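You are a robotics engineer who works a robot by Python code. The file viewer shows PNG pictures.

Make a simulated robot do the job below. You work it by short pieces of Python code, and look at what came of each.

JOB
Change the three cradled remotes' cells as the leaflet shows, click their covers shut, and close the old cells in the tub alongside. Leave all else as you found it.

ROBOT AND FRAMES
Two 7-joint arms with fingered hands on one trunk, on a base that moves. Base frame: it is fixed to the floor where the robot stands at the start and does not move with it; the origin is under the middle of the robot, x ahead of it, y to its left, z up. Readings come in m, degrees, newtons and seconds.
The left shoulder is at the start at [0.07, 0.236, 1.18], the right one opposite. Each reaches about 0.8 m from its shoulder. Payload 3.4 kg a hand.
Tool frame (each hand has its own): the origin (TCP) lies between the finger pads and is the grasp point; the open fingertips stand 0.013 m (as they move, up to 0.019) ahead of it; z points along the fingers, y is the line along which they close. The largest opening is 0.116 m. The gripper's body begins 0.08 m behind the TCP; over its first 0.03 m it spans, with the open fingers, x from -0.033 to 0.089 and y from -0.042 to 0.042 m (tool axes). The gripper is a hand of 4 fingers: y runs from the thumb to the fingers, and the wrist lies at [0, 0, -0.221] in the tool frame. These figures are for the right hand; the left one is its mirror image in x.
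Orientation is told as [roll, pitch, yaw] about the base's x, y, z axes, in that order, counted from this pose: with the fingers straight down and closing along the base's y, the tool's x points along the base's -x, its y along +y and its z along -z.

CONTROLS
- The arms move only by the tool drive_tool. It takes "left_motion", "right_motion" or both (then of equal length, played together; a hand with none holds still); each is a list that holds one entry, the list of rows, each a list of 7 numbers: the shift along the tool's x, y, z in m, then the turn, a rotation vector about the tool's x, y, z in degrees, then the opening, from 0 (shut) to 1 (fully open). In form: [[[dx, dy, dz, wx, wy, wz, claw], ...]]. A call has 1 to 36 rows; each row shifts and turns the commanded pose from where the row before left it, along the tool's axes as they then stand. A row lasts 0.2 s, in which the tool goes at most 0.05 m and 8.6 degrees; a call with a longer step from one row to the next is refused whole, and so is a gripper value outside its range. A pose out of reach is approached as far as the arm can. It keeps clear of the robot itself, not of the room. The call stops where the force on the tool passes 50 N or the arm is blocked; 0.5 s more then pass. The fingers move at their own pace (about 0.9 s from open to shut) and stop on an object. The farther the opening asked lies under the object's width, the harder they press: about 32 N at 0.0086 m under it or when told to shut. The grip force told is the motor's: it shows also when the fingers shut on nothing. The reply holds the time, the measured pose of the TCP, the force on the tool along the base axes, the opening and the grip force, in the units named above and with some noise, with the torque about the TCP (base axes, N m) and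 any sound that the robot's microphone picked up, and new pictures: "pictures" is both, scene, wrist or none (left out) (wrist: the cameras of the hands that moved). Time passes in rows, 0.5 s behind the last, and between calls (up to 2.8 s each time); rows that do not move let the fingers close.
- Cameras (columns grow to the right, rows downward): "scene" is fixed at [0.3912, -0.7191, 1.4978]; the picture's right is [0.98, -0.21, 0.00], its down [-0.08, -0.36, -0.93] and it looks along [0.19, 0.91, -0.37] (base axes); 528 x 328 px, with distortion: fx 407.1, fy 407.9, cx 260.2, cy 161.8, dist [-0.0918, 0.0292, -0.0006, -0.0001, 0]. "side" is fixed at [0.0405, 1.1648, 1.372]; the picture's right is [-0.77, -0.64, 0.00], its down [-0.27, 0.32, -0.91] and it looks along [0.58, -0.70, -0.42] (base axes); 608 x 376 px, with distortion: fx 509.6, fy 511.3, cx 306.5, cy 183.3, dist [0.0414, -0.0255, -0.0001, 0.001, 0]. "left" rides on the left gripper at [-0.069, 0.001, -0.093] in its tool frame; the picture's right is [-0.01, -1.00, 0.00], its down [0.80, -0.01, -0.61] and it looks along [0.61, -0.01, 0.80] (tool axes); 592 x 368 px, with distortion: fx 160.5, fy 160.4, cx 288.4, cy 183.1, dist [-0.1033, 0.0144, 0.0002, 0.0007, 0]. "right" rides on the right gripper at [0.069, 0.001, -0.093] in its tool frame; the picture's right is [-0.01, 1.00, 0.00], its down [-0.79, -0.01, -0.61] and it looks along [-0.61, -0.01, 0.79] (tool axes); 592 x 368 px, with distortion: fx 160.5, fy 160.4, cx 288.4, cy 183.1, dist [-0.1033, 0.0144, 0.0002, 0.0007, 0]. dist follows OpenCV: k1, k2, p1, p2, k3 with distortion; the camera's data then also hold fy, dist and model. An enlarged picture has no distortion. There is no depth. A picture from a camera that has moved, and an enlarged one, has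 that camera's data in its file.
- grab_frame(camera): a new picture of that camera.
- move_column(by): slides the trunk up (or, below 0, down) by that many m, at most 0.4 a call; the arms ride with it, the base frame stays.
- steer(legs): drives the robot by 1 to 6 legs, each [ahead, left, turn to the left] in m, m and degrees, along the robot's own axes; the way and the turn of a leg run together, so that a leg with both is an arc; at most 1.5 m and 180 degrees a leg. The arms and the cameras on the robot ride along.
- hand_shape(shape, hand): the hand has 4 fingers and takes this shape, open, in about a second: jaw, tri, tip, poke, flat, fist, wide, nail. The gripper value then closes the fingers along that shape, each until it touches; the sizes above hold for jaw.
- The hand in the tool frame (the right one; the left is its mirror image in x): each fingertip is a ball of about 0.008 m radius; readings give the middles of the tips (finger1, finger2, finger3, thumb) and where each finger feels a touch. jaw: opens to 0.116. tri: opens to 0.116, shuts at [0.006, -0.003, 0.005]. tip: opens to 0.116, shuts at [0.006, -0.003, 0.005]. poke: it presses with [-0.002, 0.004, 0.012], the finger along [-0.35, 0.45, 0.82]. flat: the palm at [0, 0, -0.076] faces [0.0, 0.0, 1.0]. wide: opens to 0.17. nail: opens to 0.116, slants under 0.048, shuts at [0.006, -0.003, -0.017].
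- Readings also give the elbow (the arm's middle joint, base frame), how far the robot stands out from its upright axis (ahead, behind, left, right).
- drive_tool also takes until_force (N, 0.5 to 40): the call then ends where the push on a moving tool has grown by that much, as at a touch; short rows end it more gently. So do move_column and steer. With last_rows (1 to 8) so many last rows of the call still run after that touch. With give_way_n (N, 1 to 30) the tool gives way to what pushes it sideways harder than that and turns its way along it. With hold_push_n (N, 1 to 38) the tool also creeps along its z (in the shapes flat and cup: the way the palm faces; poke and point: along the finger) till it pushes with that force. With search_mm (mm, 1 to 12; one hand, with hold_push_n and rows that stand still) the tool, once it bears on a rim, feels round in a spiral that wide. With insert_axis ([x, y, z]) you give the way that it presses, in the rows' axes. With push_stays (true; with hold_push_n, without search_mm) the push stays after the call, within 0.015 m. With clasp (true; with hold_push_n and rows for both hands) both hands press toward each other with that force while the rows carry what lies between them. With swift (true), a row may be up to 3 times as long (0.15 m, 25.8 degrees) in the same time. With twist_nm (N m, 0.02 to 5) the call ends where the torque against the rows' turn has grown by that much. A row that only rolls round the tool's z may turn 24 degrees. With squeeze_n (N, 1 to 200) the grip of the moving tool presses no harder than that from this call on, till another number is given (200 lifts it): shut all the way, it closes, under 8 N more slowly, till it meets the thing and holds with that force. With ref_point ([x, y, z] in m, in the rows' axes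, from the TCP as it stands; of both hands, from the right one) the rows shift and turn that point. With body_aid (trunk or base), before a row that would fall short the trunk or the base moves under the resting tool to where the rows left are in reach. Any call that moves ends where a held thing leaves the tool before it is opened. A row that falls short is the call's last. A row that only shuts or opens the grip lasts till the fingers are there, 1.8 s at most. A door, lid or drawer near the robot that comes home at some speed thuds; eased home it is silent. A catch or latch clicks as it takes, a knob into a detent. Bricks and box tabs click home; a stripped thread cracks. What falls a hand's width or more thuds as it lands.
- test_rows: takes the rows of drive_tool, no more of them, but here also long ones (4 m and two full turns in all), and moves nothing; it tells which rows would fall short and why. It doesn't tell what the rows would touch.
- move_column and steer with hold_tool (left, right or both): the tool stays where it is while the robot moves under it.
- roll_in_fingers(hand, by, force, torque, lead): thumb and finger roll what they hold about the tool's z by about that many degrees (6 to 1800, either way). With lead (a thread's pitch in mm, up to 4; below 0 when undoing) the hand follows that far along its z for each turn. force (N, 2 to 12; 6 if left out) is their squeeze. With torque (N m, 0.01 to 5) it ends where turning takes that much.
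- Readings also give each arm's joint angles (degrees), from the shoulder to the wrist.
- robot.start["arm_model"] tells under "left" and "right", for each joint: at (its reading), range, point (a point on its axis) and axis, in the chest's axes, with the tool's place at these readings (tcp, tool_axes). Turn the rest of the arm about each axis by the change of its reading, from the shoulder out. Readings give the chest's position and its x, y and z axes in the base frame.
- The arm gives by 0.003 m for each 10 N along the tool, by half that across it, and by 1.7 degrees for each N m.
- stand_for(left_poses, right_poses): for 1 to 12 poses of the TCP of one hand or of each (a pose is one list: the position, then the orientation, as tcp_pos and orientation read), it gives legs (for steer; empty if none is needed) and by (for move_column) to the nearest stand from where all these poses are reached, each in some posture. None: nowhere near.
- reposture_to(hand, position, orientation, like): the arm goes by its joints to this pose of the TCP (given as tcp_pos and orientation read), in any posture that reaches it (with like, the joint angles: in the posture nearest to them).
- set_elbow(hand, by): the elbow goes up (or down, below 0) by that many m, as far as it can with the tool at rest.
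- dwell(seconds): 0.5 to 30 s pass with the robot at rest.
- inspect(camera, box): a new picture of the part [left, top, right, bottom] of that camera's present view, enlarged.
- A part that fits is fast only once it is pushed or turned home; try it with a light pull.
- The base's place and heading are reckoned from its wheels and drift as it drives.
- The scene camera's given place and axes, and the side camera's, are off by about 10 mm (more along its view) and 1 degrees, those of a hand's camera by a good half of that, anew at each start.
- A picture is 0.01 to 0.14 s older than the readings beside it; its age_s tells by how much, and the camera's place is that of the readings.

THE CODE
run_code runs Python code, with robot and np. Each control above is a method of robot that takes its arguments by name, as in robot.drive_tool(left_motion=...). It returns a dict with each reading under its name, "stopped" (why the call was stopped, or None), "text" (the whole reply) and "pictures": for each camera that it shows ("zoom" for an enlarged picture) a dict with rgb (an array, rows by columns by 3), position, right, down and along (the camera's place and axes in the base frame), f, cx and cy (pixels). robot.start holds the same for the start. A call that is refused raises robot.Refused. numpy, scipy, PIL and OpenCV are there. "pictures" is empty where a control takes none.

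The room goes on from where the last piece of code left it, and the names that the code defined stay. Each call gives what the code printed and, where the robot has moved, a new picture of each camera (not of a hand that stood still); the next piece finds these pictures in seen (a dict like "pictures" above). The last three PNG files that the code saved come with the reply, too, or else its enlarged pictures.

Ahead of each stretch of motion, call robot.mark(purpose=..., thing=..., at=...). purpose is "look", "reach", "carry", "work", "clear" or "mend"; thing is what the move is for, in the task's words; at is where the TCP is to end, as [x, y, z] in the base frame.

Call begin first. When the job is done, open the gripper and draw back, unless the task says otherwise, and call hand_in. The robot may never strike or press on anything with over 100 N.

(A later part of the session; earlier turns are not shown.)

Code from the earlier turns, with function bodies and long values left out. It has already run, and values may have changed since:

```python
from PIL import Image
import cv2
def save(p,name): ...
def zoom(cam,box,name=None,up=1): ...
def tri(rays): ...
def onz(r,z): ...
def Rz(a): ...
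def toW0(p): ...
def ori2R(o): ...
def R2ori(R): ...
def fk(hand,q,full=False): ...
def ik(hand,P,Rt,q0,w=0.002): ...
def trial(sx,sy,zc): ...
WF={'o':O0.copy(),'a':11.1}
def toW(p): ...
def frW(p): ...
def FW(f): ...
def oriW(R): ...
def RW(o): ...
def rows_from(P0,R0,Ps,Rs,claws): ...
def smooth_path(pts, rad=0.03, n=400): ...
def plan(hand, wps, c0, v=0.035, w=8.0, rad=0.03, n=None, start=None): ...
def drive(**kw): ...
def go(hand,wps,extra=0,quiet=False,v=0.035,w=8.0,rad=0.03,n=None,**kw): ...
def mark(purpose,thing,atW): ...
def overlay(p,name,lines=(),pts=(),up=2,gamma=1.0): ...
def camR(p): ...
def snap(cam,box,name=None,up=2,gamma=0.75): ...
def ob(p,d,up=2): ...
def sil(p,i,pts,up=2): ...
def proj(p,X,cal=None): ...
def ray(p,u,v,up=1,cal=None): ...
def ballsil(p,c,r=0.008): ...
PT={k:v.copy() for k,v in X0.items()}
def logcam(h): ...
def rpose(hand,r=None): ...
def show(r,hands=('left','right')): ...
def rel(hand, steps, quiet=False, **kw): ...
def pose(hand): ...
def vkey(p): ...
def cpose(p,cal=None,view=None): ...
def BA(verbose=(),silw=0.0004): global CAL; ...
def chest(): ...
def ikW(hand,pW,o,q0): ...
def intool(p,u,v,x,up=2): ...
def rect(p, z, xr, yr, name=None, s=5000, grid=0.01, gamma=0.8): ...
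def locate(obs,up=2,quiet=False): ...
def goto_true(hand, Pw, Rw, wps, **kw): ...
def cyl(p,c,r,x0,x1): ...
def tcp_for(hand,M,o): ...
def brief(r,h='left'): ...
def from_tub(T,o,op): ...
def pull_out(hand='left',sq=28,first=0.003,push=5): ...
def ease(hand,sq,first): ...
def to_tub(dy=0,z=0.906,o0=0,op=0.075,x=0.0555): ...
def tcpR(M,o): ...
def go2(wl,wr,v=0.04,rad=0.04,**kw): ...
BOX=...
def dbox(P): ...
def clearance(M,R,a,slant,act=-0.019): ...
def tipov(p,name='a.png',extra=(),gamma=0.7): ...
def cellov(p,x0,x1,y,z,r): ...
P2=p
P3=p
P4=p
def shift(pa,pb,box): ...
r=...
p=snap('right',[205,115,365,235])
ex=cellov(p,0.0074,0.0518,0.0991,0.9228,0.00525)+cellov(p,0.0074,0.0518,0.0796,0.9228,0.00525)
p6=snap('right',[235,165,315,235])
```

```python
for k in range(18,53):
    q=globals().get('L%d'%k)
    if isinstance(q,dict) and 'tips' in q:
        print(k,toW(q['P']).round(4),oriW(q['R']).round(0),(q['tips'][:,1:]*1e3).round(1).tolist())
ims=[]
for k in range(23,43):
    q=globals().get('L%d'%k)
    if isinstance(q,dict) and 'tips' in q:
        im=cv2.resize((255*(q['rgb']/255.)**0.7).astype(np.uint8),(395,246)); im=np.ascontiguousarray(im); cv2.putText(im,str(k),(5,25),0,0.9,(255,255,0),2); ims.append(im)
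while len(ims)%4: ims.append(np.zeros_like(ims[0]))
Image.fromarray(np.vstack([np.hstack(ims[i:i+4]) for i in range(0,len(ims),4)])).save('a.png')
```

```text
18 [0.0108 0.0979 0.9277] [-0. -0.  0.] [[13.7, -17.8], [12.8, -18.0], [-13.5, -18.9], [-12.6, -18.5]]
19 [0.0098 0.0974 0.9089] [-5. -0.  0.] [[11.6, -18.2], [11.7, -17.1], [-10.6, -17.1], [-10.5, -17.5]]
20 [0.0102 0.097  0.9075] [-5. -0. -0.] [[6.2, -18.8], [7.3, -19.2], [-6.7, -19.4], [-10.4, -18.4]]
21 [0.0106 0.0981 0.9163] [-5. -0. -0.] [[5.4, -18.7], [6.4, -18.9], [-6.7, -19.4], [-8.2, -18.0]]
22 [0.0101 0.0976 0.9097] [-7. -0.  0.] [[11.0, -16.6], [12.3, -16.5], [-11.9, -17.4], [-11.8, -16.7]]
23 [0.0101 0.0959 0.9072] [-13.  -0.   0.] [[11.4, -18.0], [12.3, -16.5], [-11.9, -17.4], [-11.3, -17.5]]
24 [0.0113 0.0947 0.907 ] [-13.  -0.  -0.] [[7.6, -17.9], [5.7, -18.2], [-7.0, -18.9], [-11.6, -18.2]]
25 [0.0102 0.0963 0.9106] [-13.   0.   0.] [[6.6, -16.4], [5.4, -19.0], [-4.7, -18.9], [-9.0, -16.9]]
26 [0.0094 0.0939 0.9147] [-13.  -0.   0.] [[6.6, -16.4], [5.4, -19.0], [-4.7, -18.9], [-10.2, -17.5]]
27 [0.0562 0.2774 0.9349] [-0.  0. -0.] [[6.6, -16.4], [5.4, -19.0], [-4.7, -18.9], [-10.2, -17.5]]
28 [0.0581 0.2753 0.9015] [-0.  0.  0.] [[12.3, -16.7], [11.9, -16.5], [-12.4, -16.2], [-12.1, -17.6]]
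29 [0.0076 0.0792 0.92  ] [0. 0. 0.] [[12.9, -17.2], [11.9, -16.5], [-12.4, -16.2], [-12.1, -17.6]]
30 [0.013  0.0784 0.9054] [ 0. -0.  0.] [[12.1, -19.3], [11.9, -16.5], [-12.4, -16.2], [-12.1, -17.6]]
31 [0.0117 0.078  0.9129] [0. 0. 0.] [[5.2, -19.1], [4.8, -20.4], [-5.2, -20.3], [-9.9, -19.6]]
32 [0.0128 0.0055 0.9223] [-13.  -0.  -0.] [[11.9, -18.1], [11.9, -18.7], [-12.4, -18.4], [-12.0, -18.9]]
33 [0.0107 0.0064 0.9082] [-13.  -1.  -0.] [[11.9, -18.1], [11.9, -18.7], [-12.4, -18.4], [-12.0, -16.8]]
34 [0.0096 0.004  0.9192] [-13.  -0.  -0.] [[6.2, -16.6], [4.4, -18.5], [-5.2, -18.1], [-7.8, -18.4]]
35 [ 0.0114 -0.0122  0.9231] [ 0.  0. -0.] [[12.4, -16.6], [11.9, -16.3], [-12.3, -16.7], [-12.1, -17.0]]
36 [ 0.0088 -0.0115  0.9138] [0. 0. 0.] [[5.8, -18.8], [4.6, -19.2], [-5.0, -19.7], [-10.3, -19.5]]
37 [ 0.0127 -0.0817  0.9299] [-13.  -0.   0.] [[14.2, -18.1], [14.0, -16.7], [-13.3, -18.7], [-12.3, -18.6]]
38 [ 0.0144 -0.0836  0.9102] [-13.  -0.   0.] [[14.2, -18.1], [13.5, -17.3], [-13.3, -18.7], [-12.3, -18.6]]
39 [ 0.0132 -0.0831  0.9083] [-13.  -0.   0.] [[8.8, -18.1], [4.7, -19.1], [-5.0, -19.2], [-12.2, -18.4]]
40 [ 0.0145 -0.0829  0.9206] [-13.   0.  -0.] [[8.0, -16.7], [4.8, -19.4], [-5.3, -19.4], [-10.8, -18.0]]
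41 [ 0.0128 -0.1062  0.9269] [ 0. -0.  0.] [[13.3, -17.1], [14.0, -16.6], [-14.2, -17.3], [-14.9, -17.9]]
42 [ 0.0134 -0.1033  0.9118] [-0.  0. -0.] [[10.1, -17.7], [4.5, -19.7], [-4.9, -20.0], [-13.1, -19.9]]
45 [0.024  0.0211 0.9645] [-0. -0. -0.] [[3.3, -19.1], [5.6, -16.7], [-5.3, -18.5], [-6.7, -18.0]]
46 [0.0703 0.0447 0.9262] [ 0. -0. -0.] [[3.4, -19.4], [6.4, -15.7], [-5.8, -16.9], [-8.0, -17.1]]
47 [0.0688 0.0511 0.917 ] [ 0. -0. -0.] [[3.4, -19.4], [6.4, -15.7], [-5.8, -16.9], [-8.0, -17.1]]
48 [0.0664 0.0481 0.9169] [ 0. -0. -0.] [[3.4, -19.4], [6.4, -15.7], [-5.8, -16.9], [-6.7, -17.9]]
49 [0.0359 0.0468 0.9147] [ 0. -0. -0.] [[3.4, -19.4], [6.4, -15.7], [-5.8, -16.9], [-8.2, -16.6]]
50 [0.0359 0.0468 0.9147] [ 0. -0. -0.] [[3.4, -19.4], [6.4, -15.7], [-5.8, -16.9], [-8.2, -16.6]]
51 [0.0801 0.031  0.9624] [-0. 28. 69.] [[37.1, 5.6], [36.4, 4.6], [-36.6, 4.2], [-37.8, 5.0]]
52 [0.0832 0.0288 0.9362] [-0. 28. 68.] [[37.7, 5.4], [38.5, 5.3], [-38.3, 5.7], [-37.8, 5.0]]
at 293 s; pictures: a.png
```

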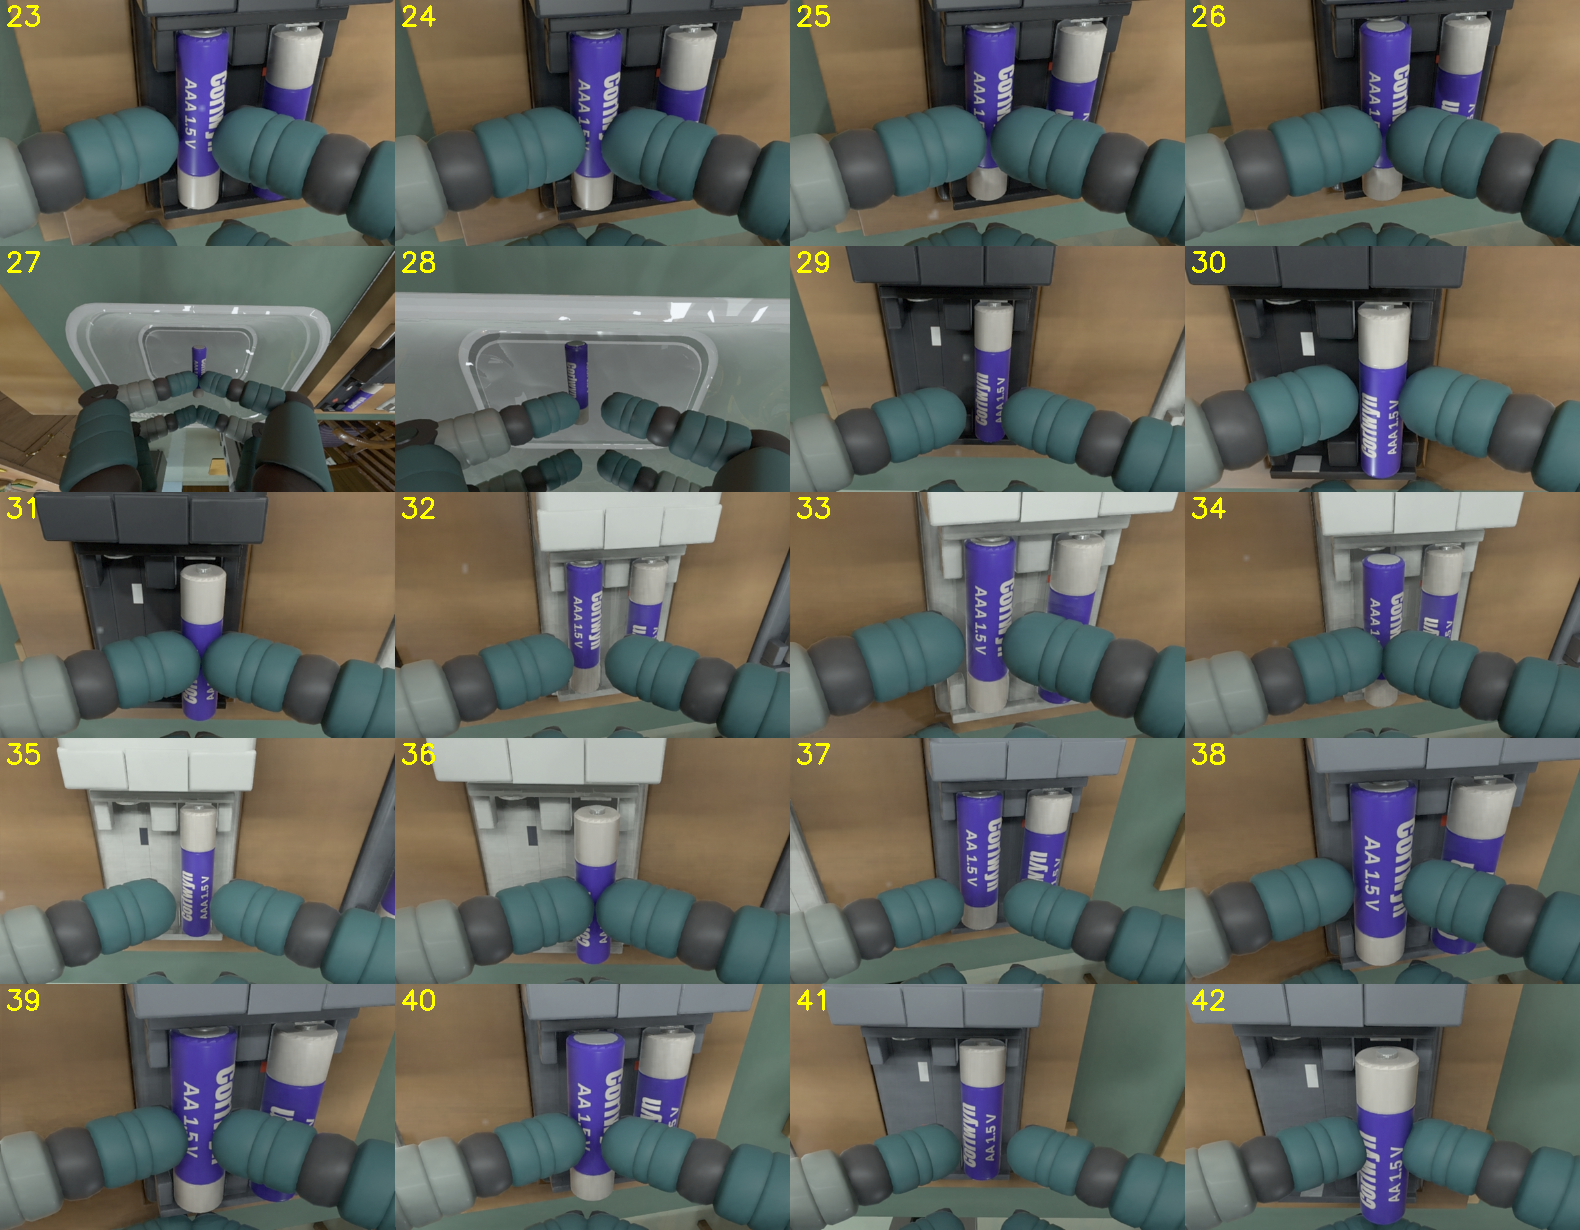

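```python
ps=snap('scene',[238,202,288,236],'c.png',gamma=0.8)
for k in ['a1n','a1f','a2n']: print(k,((proj(ps,PT[k])[0]+0.5)*2-0.5).round(0))
print(BOX)
```

```text
a1n [106. 455.]
a1f [482. 376.]
a2n [215. 605.]
[((0.058, 0.187), (0.0675, 0.111), (0.9, 0.9316)), ((0.058, 0.1377), (-0.0227, 0.0215), (0.9, 0.9316)), ((0.09, 0.109), (0.0635, 0.0675), (0.9, 0.922)), ((0.09, 0.109), (0.0215, 0.026), (0.9, 0.922)), ((0, 0.058), (0.0675, 0.111), (0.9, 0.9174)), ((0, 0.058), (-0.0227, 0.0215), (0.9, 0.9174)), ((0.045, 0.0555), (0.0702, 0.108), (0.9, 0.9233)), ((0.045, 0.0555), (-0.02, 0.0188), (0.9, 0.9233)), ((0.0037, 0.0145), (0.0702, 0.108), (0.9, 0.9233)), ((0.0037, 0.0145), (-0.02, 0.0188), (0.9, 0.9233))]
at 293 s; pictures: c.png
```

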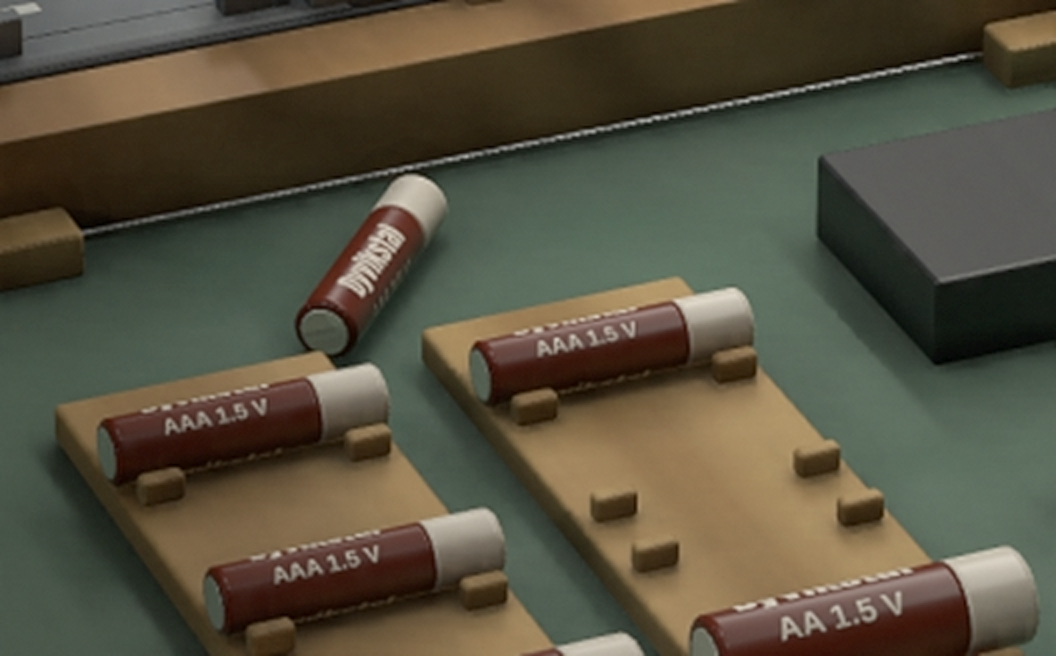

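```python
def at(p,u,v,z): return toW(onz(ray(p,u,v,2),z)).round(4)
print('minus',at(ps,323,331,0.8998),'plus',at(ps,419,202,0.8998))
for n_,(u,v) in dict(near_nl=(55,405),near_fl=(322,351),far_nl=(422,328),far_fl=(679,277)).items(): print(n_,at(ps,u,v,0.899))
print('plate bottoms',at(ps,56,437,0.8945),at(ps,423,358,0.8945))
for n_,(u,v) in dict(c1=(613,497),c2=(655,545),c3=(816,448),c4=(860,496)).items(): print(n_,at(ps,u,v,0.9023))
for n_,(u,v) in dict(c2b=(641,570),c2b2=(678,563),c4b=(846,526),c4b2=(883,518)).items(): print(n_,at(ps,u,v,0.899))
print('cradle edge',at(ps,85,236,0.8945),at(ps,983,55,0.8945),'top',at(ps,0,143,0.914),at(ps,750,0,0.914))
print('tv cover',at(ps,820,157,0.9085),at(ps,935,280,0.9085),at(ps,817,236,0.8945),at(ps,936,361,0.8945))
```

```text
minus [ 0.0377 -0.1863  0.8998] plus [ 0.0666 -0.154   0.8998]
near_nl [-0.0071 -0.1904  0.899 ]
near_fl [ 0.0359 -0.1906  0.899 ]
far_nl [ 0.0526 -0.1899  0.899 ]
far_fl [ 0.0953 -0.1903  0.899 ]
plate bottoms [-0.0076 -0.1921  0.8945] [ 0.0522 -0.1911  0.8945]
c1 [ 0.0576 -0.252   0.9023]
c2 [ 0.0579 -0.2666  0.9023]
c3 [ 0.0909 -0.2505  0.9023]
c4 [ 0.0911 -0.2655  0.9023]
c2b [ 0.0555 -0.2672  0.899 ]
c2b2 [ 0.0612 -0.2674  0.899 ]
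c4b [ 0.088  -0.2674  0.899 ]
c4b2 [ 0.094  -0.2674  0.899 ]
cradle edge [ 0.0174 -0.1352  0.8945] [ 0.175  -0.1338  0.8945] top [ 0.0036 -0.1356  0.914 ] [ 0.1317 -0.1357  0.914 ]
tv cover [ 0.1243 -0.1792  0.9085] [ 0.124  -0.2216  0.9085] [ 0.124  -0.1791  0.8945] [ 0.1244 -0.2218  0.8945]
at 293 s; pictures: none, as the robot has not moved
```

```python
BOX0=BOX
BOX=[((-0.0104,0.199),(-0.1355,0.134),(0.89,0.914)),((-0.02,0.0175),(-0.146,-0.135),(0.89,0.902)),((-0.0073,0.0359),(-0.33,-0.1903),(0.89,0.8997)),((0.0526,0.0953),(-0.33,-0.1903),(0.89,0.8997)),
     ((-0.008,0.0365),(-0.2205,-0.211),(0.89,0.9095)),((0.052,0.0965),(-0.2205,-0.211),(0.89,0.9095)),((0.028,0.034),(-0.2105,-0.2065),(0.89,0.9035)),((0.0,0.063),(-0.117,-0.064),(0.89,0.9252))]
Cm=np.array([0.0377,-0.1863,0.8998]); Cp=np.array([0.0666,-0.154,0.8998]); dv=(Cp-Cm)/np.linalg.norm(Cp-Cm); ya=np.degrees(np.arctan2(dv[1],dv[0])); print(ya)
for sh in (0,0.003,0.006):
  for pitch in (0,6,9,12,15):
    R=Rz(WF['a']).T@RW([0,pitch,ya]); M=Cm+dv*(0.022+sh); M[2]=0.8945+0.0091*np.cos(np.radians(pitch))+0.004*np.sin(np.radians(pitch))
    print(sh,pitch,[(clearance(M,R,a,np.radians(56))*1e3).round(1).tolist() for a in (0.014,0.007)])
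```

```text
48.17983011986422
0 0 [[1.3, 2.6, -3.7, -4.3], [4.3, 5.6, -3.9, -5.1]]
0 6 [[0.5, 3.0, 0.6, -4.0], [3.4, 6.2, 0.4, -2.6]]
0 9 [[0.0, 3.2, 2.7, -3.8], [2.9, 6.4, 2.6, -1.2]]
0 12 [[-0.4, 3.3, 4.8, -2.7], [2.4, 6.6, 4.6, 0.3]]
0 15 [[-0.9, 3.4, 6.9, -1.1], [1.8, 6.8, 6.7, 2.0]]
0.003 0 [[-0.4, 4.0, -2.5, -4.4], [2.7, 7.1, -3.9, -3.9]]
0.003 6 [[-1.0, 4.5, 1.3, -1.3], [2.0, 7.7, 0.4, -0.3]]
0.003 9 [[-1.4, 4.7, 3.3, -0.9], [1.6, 8.0, 2.6, 1.0]]
0.003 12 [[-1.7, 4.9, 5.3, -0.1], [1.1, 8.3, 4.6, 2.3]]
0.003 15 [[-2.1, 5.1, 7.4, 1.2], [0.7, 8.5, 6.7, 3.8]]
0.006 0 [[-1.8, 5.5, -0.7, -5.8], [1.4, 8.6, -3.7, -3.9]]
0.006 6 [[-2.2, 6.0, 2.4, -2.0], [0.6, 9.2, 0.6, 0.5]]
0.006 9 [[-2.6, 6.3, 4.3, -0.5], [0.2, 9.5, 2.7, 2.6]]
0.006 12 [[-3.0, 6.5, 6.2, 1.2], [-0.3, 9.8, 4.8, 4.6]]
0.006 15 [[-3.5, 6.6, 8.2, 3.0], [-0.8, 10.0, 6.8, 6.1]]
at 293 s; pictures: none, as the robot has not moved
```

```python
mark('reach','new AAA cell',[-0.0047,-0.2158,0.888])
r=go('right',[([0.012,0.07,0.94],0,0.05),([-0.0047,-0.16,0.94],0,0.1),([-0.0047,-0.2158,0.925],0,0.1),([-0.0047,-0.2158,0.899],0,0.1)],v=0.035,rad=0.025,quiet=True,squeeze_n=3); brief(r,'right')
p=snap('right',[205,115,365,235]); 
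ex=cellov(p,-0.008,0.0355,-0.2158,0.9044,0.00525)+cellov(p,-0.008,0.0355,-0.2609,0.9044,0.00525)+cellov(p,0.052,0.0955,-0.2155,0.9044,0.00525)
tipov(p,'a.png',ex)
ps=snap('scene',[225,195,285,240],'c.png',gamma=0.8)
```

```text
t 297.2 [-0.0053 -0.2173  0.9012] F [ 0.2  0.1 -0.3] w 0.0105 g 0.0 None None []
at 297 s; pictures: scene, right, side, a.png, c.png
```

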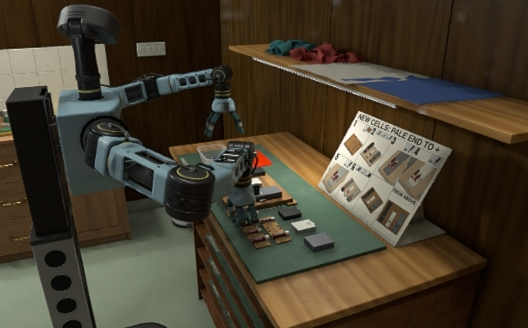

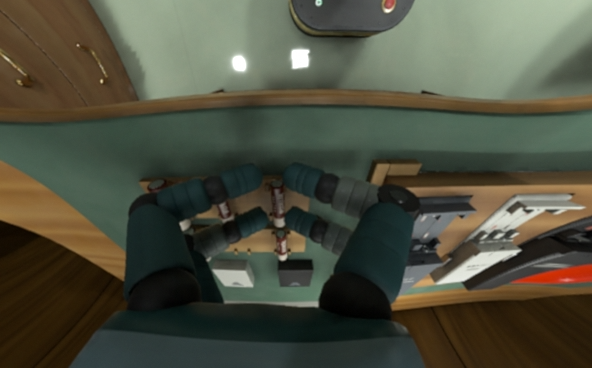

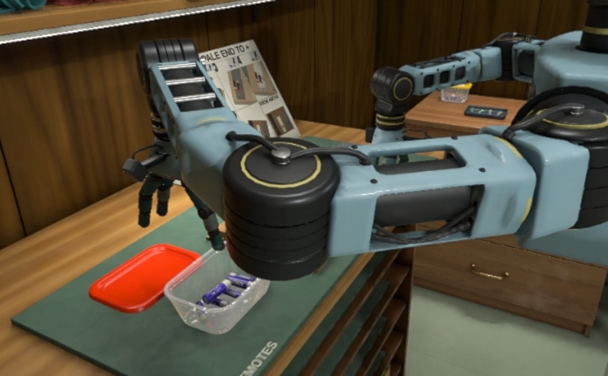

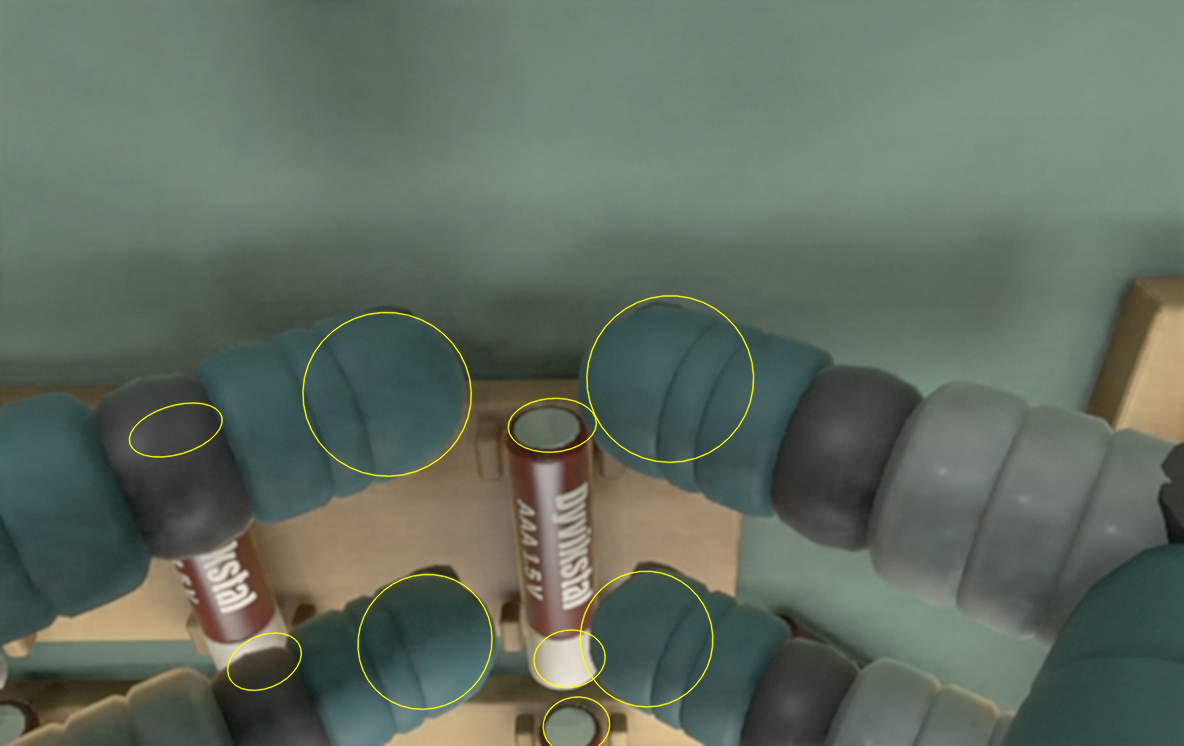

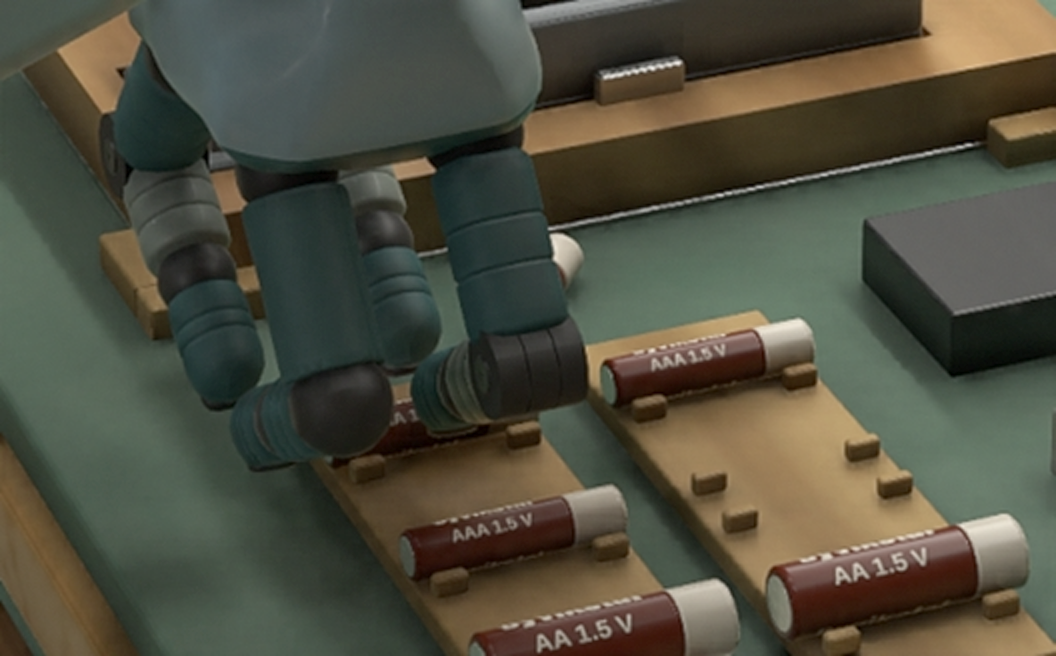

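```python
def tipsum(r,h='right'):
    t=np.array(r[h+'_fingertips'])*1e3; tc=r.get(h+'_touch') or [None]*4
    s='act +-%.1f z %.1f | idle +-%.1f z %.1f'%((t[1,1]-t[2,1])/2,(t[1,2]+t[2,2])/2,(t[0,1]-t[3,1])/2,(t[0,2]+t[3,2])/2)
    print('   ',s,'| touch',[None if c is None else (np.array(c[1:])*1e3).round(1).tolist() for c in tc])
def st(r,h='right'):
    P,R=pose(h); print('t',r['time'],toW(P).round(4),oriW(R).round(1),'F',FW(r[h+'_force']).round(1),'g',r[h+'_grasp_force'],(r['stopped'] or '')[:60],[l for l in r['text'].split('\n') if 'heard' in l]); tipsum(r,h)
q=toW(pose('right')[0]); dx,dy=-0.0047-q[0],-0.2160-q[1]
r=rel('right',[(dx,dy,-0.005),(0,0,-0.004),(0,0,-0.003),(0,0,-0.002),(0,0,-0.002),(0,0,-0.002)],quiet=True,until_force=6); st(r)
Z=[235,165,315,235]
Q0=snap('right',Z)
r=rel('right',[(0,0,0,0),(0,0,0,0)],quiet=True,squeeze_n=3,hold_push_n=3); st(r)
Q1=snap('right',Z); tipov(Q1,'a.png')
```

```text
t 299.0 [-0.0045 -0.2156  0.8896] [-0.2 -0.1 -0.1] F [-0.3  0.2  1.2] g 0.1 stopped in row 6 (right hand): the force on the tool changed []
    act +-13.6 z -17.8 | idle +-13.7 z -17.1 | touch [None, [11.6, -8.9], [-10.8, -8.7], None]
t 300.0 [-0.0045 -0.2156  0.8896] [-0.2 -0.  -0.2] F [-0.   0.4  1.1] g 3.1  []
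    act +-10.8 z -17.1 | idle +-6.9 z -18.1 | touch [None, [4.7, -16.4], [-5.1, -14.7], None]
at 300 s; pictures: scene, right, side, a.png
```

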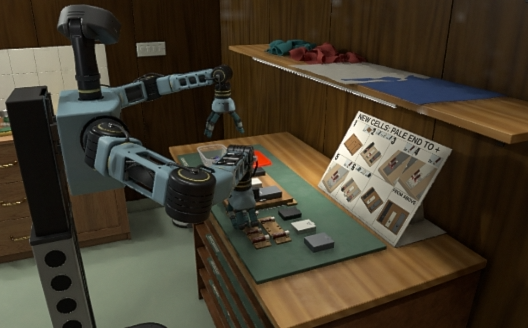

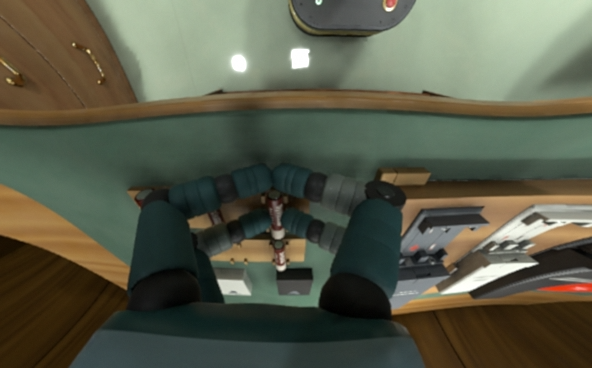

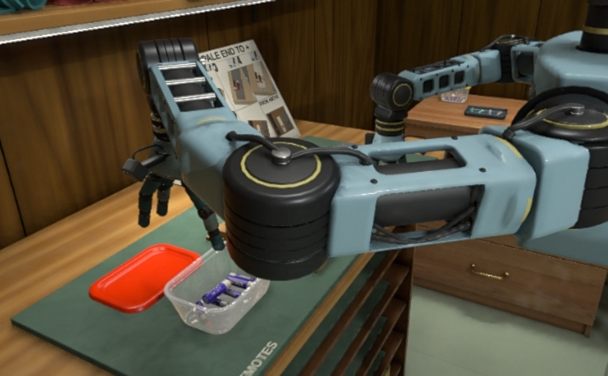

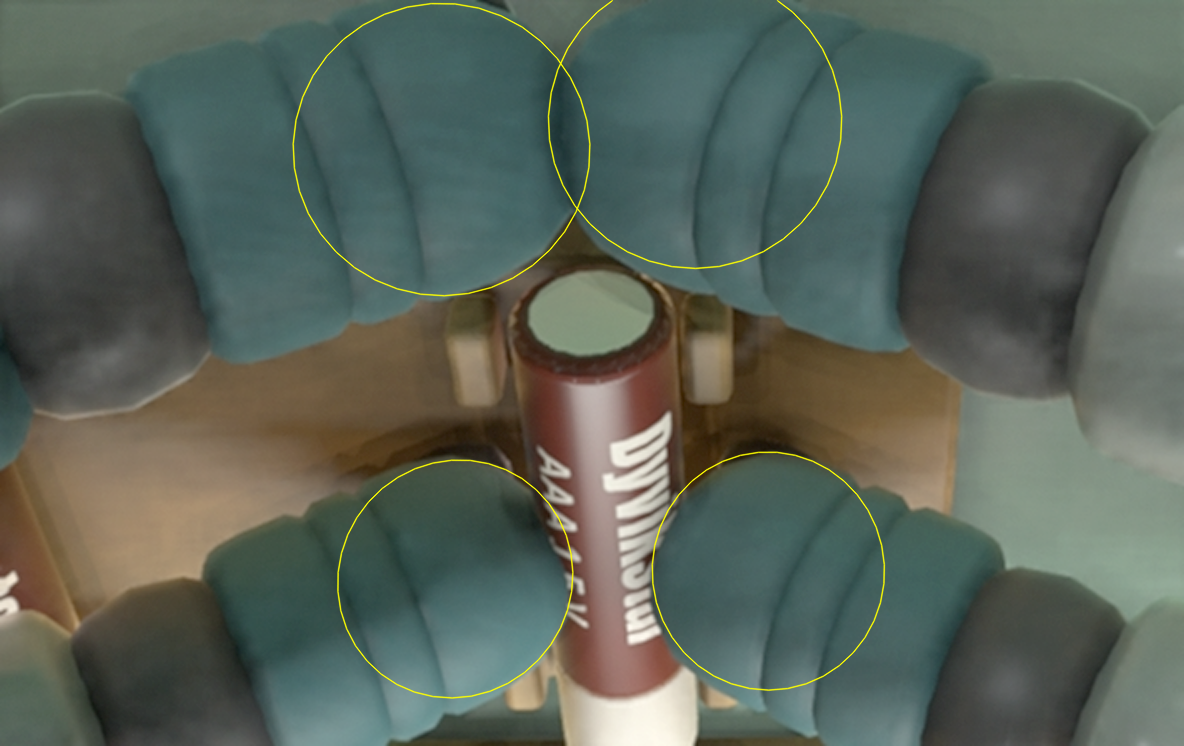

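```python
mark('carry','new AAA cell to the TV remote',[0.0105,0.0796,0.925])
def trk(pa,pb): 
    a=shift(pa,pb,(530,280,660,390)); b=shift(pa,pb,(600,410,660,560)); print('   cell shift px end',np.round(a,2),'label',np.round(b,2))
r=rel('right',[(0,0,0.006)],quiet=True); st(r); Q2=snap('right',Z); trk(Q1,Q2)
r=rel('right',[(0,0,0)]*5,quiet=True); st(r); Q3=snap('right',Z); trk(Q2,Q3)
tipov(Q3,'a.png')
ps=snap('scene',[225,195,285,240],'c.png',gamma=0.8)
```

```text
t 300.6 [-0.0042 -0.2155  0.8947] [-0.3  0.  -0.2] F [ 0.8 -0.7  0. ] g 3.0  []
    act +-10.7 z -17.1 | idle +-6.9 z -18.1 | touch [None, [4.9, -14.8], [-4.8, -15.1], None]
   cell shift px end [ 0.34 -4.31  0.98] label [ 1.7  -5.75  0.98]
t 301.6 [-0.0043 -0.2155  0.8948] [-0.3  0.  -0.1] F [ 0.6  0.3 -0.3] g 2.5  []
    act +-10.7 z -17.1 | idle +-6.9 z -18.1 | touch [None, [5.3, -15.3], [-4.7, -15.2], None]
   cell shift px end [ 0.1 -0.   1. ] label [-0.05 -0.04  1.  ]
at 302 s; pictures: scene, right, side, a.png, c.png
```

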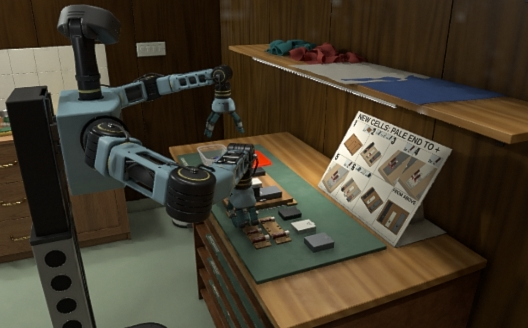

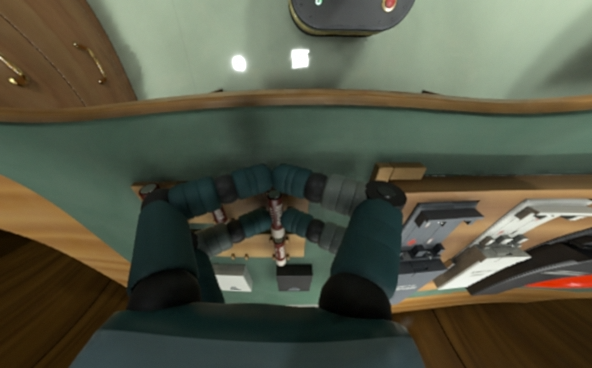

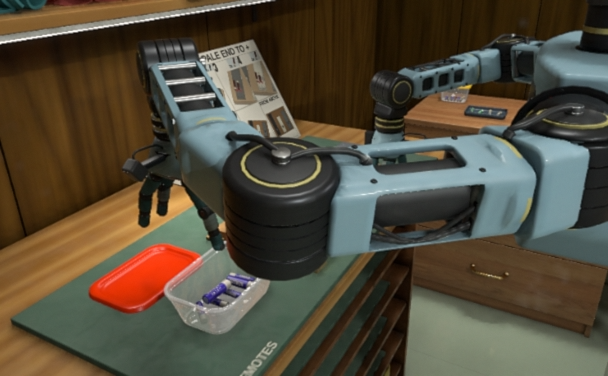

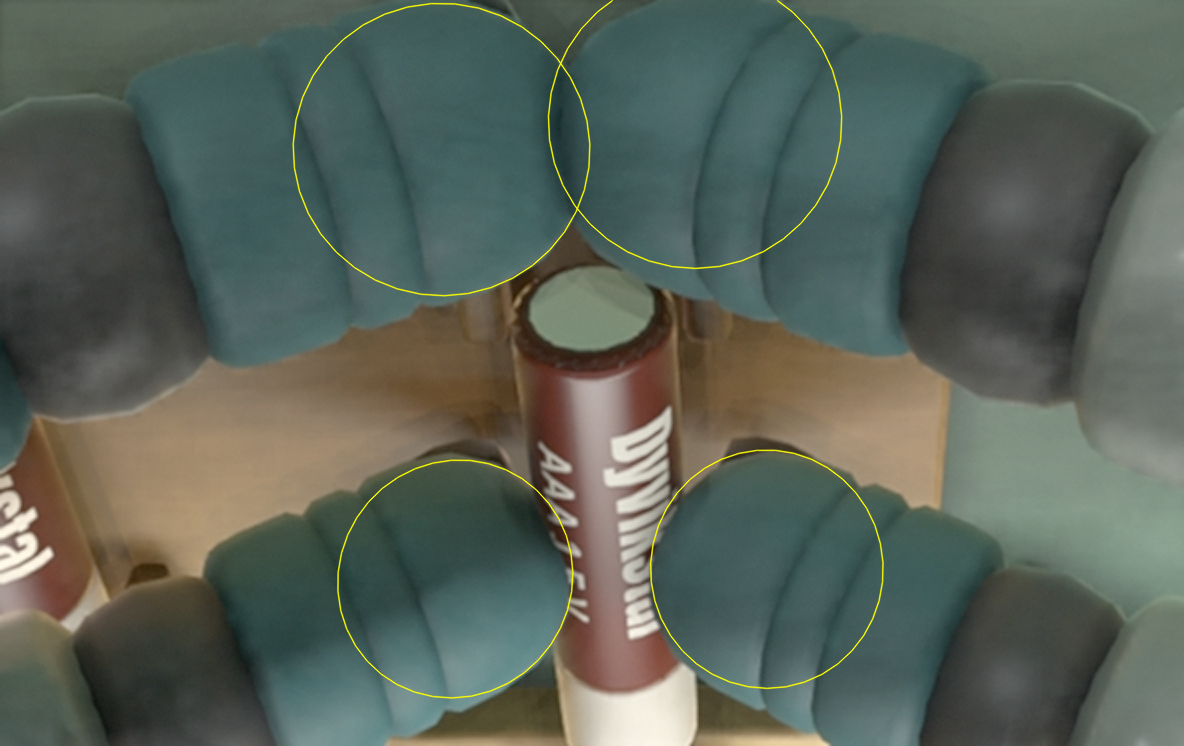

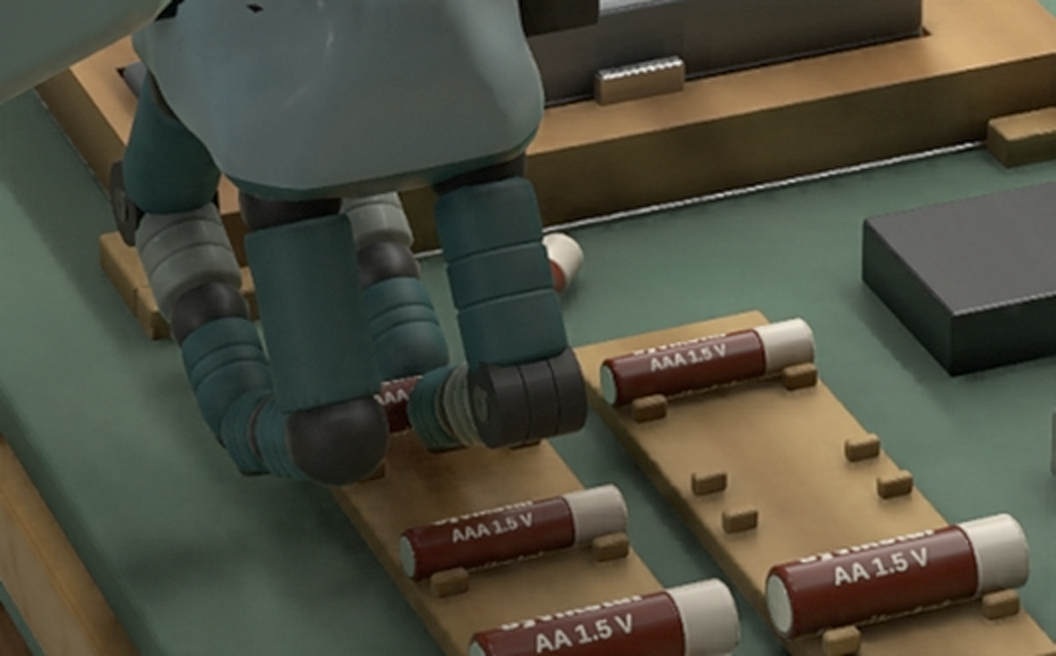

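```python
r=go('right',[([-0.003,-0.213,0.918],0,0),([0.0,-0.165,0.925],0,0)],v=0.02,rad=0.012,quiet=True); st(r); Q4=snap('right',Z); trk(Q3,Q4)
tipov(Q4,'a.png')
```

```text
t 303.1 [-0.0015 -0.1649  0.9256] [ 0.1  0.  -0.2] F [-0.1  0.4  0. ] g 2.9  []
    act +-10.7 z -17.1 | idle +-6.9 z -18.1 | touch [None, [5.4, -14.8], [-4.9, -14.8], None]
   cell shift px end [ 0.48 -1.33  0.97] label [ 1.21 -2.08  0.98]
at 303 s; pictures: scene, right, side, a.png
```

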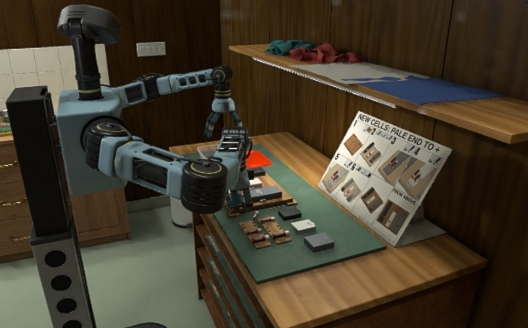

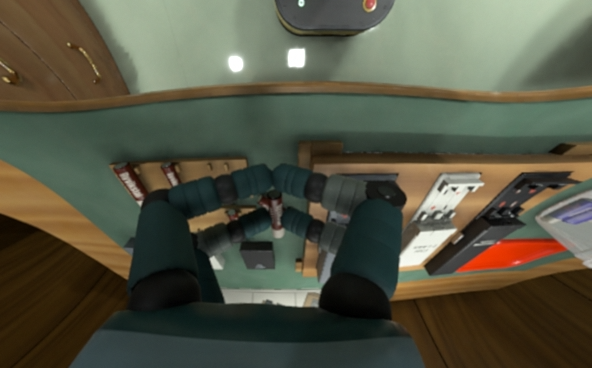

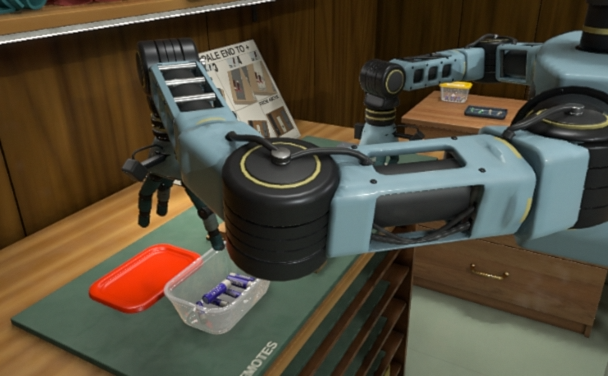

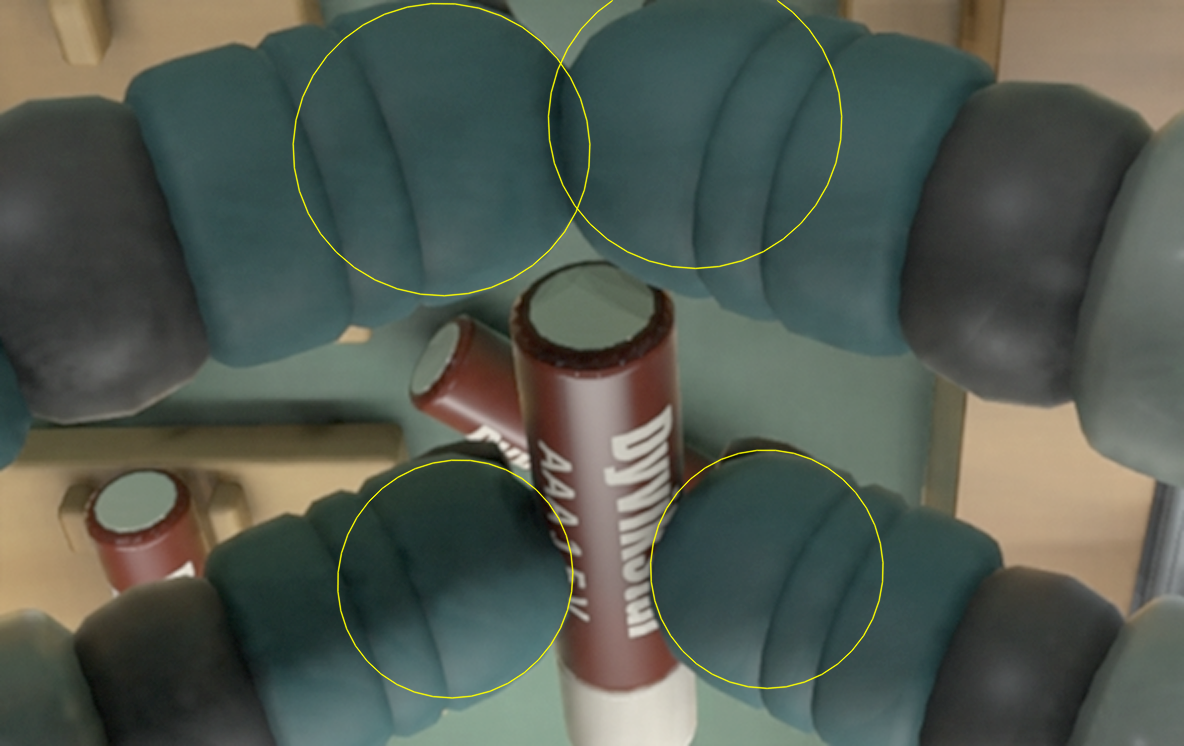

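```python
r=go('right',[([0.008,0.03,0.926],0,0),([0.0105,0.0796,0.92],0,0)],v=0.025,rad=0.02,quiet=True); st(r); Q5=snap('right',Z); trk(Q4,Q5)
p=snap('right',[205,115,365,235]); Q5w=p
ex=cellov(p,0.0074,0.0518,0.0796,0.9228,0.00525)
overlay(p,'a.png',lines=ex,pts=[proj(p,PT['tv_'+k])[0] for k in ('bl','br','pl','pr','wnl','wnr')],gamma=0.6)
print({k:((proj(p,PT['tv_'+k])[0]+0.5)*2-0.5).round(0) for k in ('bl','br','pl','pr','wnl','wnr')})
pl=snap('left',[225,215,285,255],'b.png',gamma=0.6)
ps=snap('scene',[200,155,260,195],'c.png',gamma=0.7)
```

```text
t 306.6 [0.0105 0.0799 0.9195] [-0.1 -0.   0.1] F [-0.2  0.   0.1] g 2.7  []
    act +-10.0 z -17.1 | idle +-6.9 z -18.1 | touch [None, [4.7, -14.7], [-4.2, -15.2], None]
   cell shift px end [ 0.01 -2.21  0.97] label [ 2.17 -3.6   0.97]
{'bl': array([767., 740.]), 'br': array([462., 744.]), 'pl': array([800., 320.]), 'pr': array([419., 325.]), 'wnl': array([774., 400.]), 'wnr': array([447., 404.])}
at 307 s; pictures: scene, right, side, a.png, b.png, c.png
```

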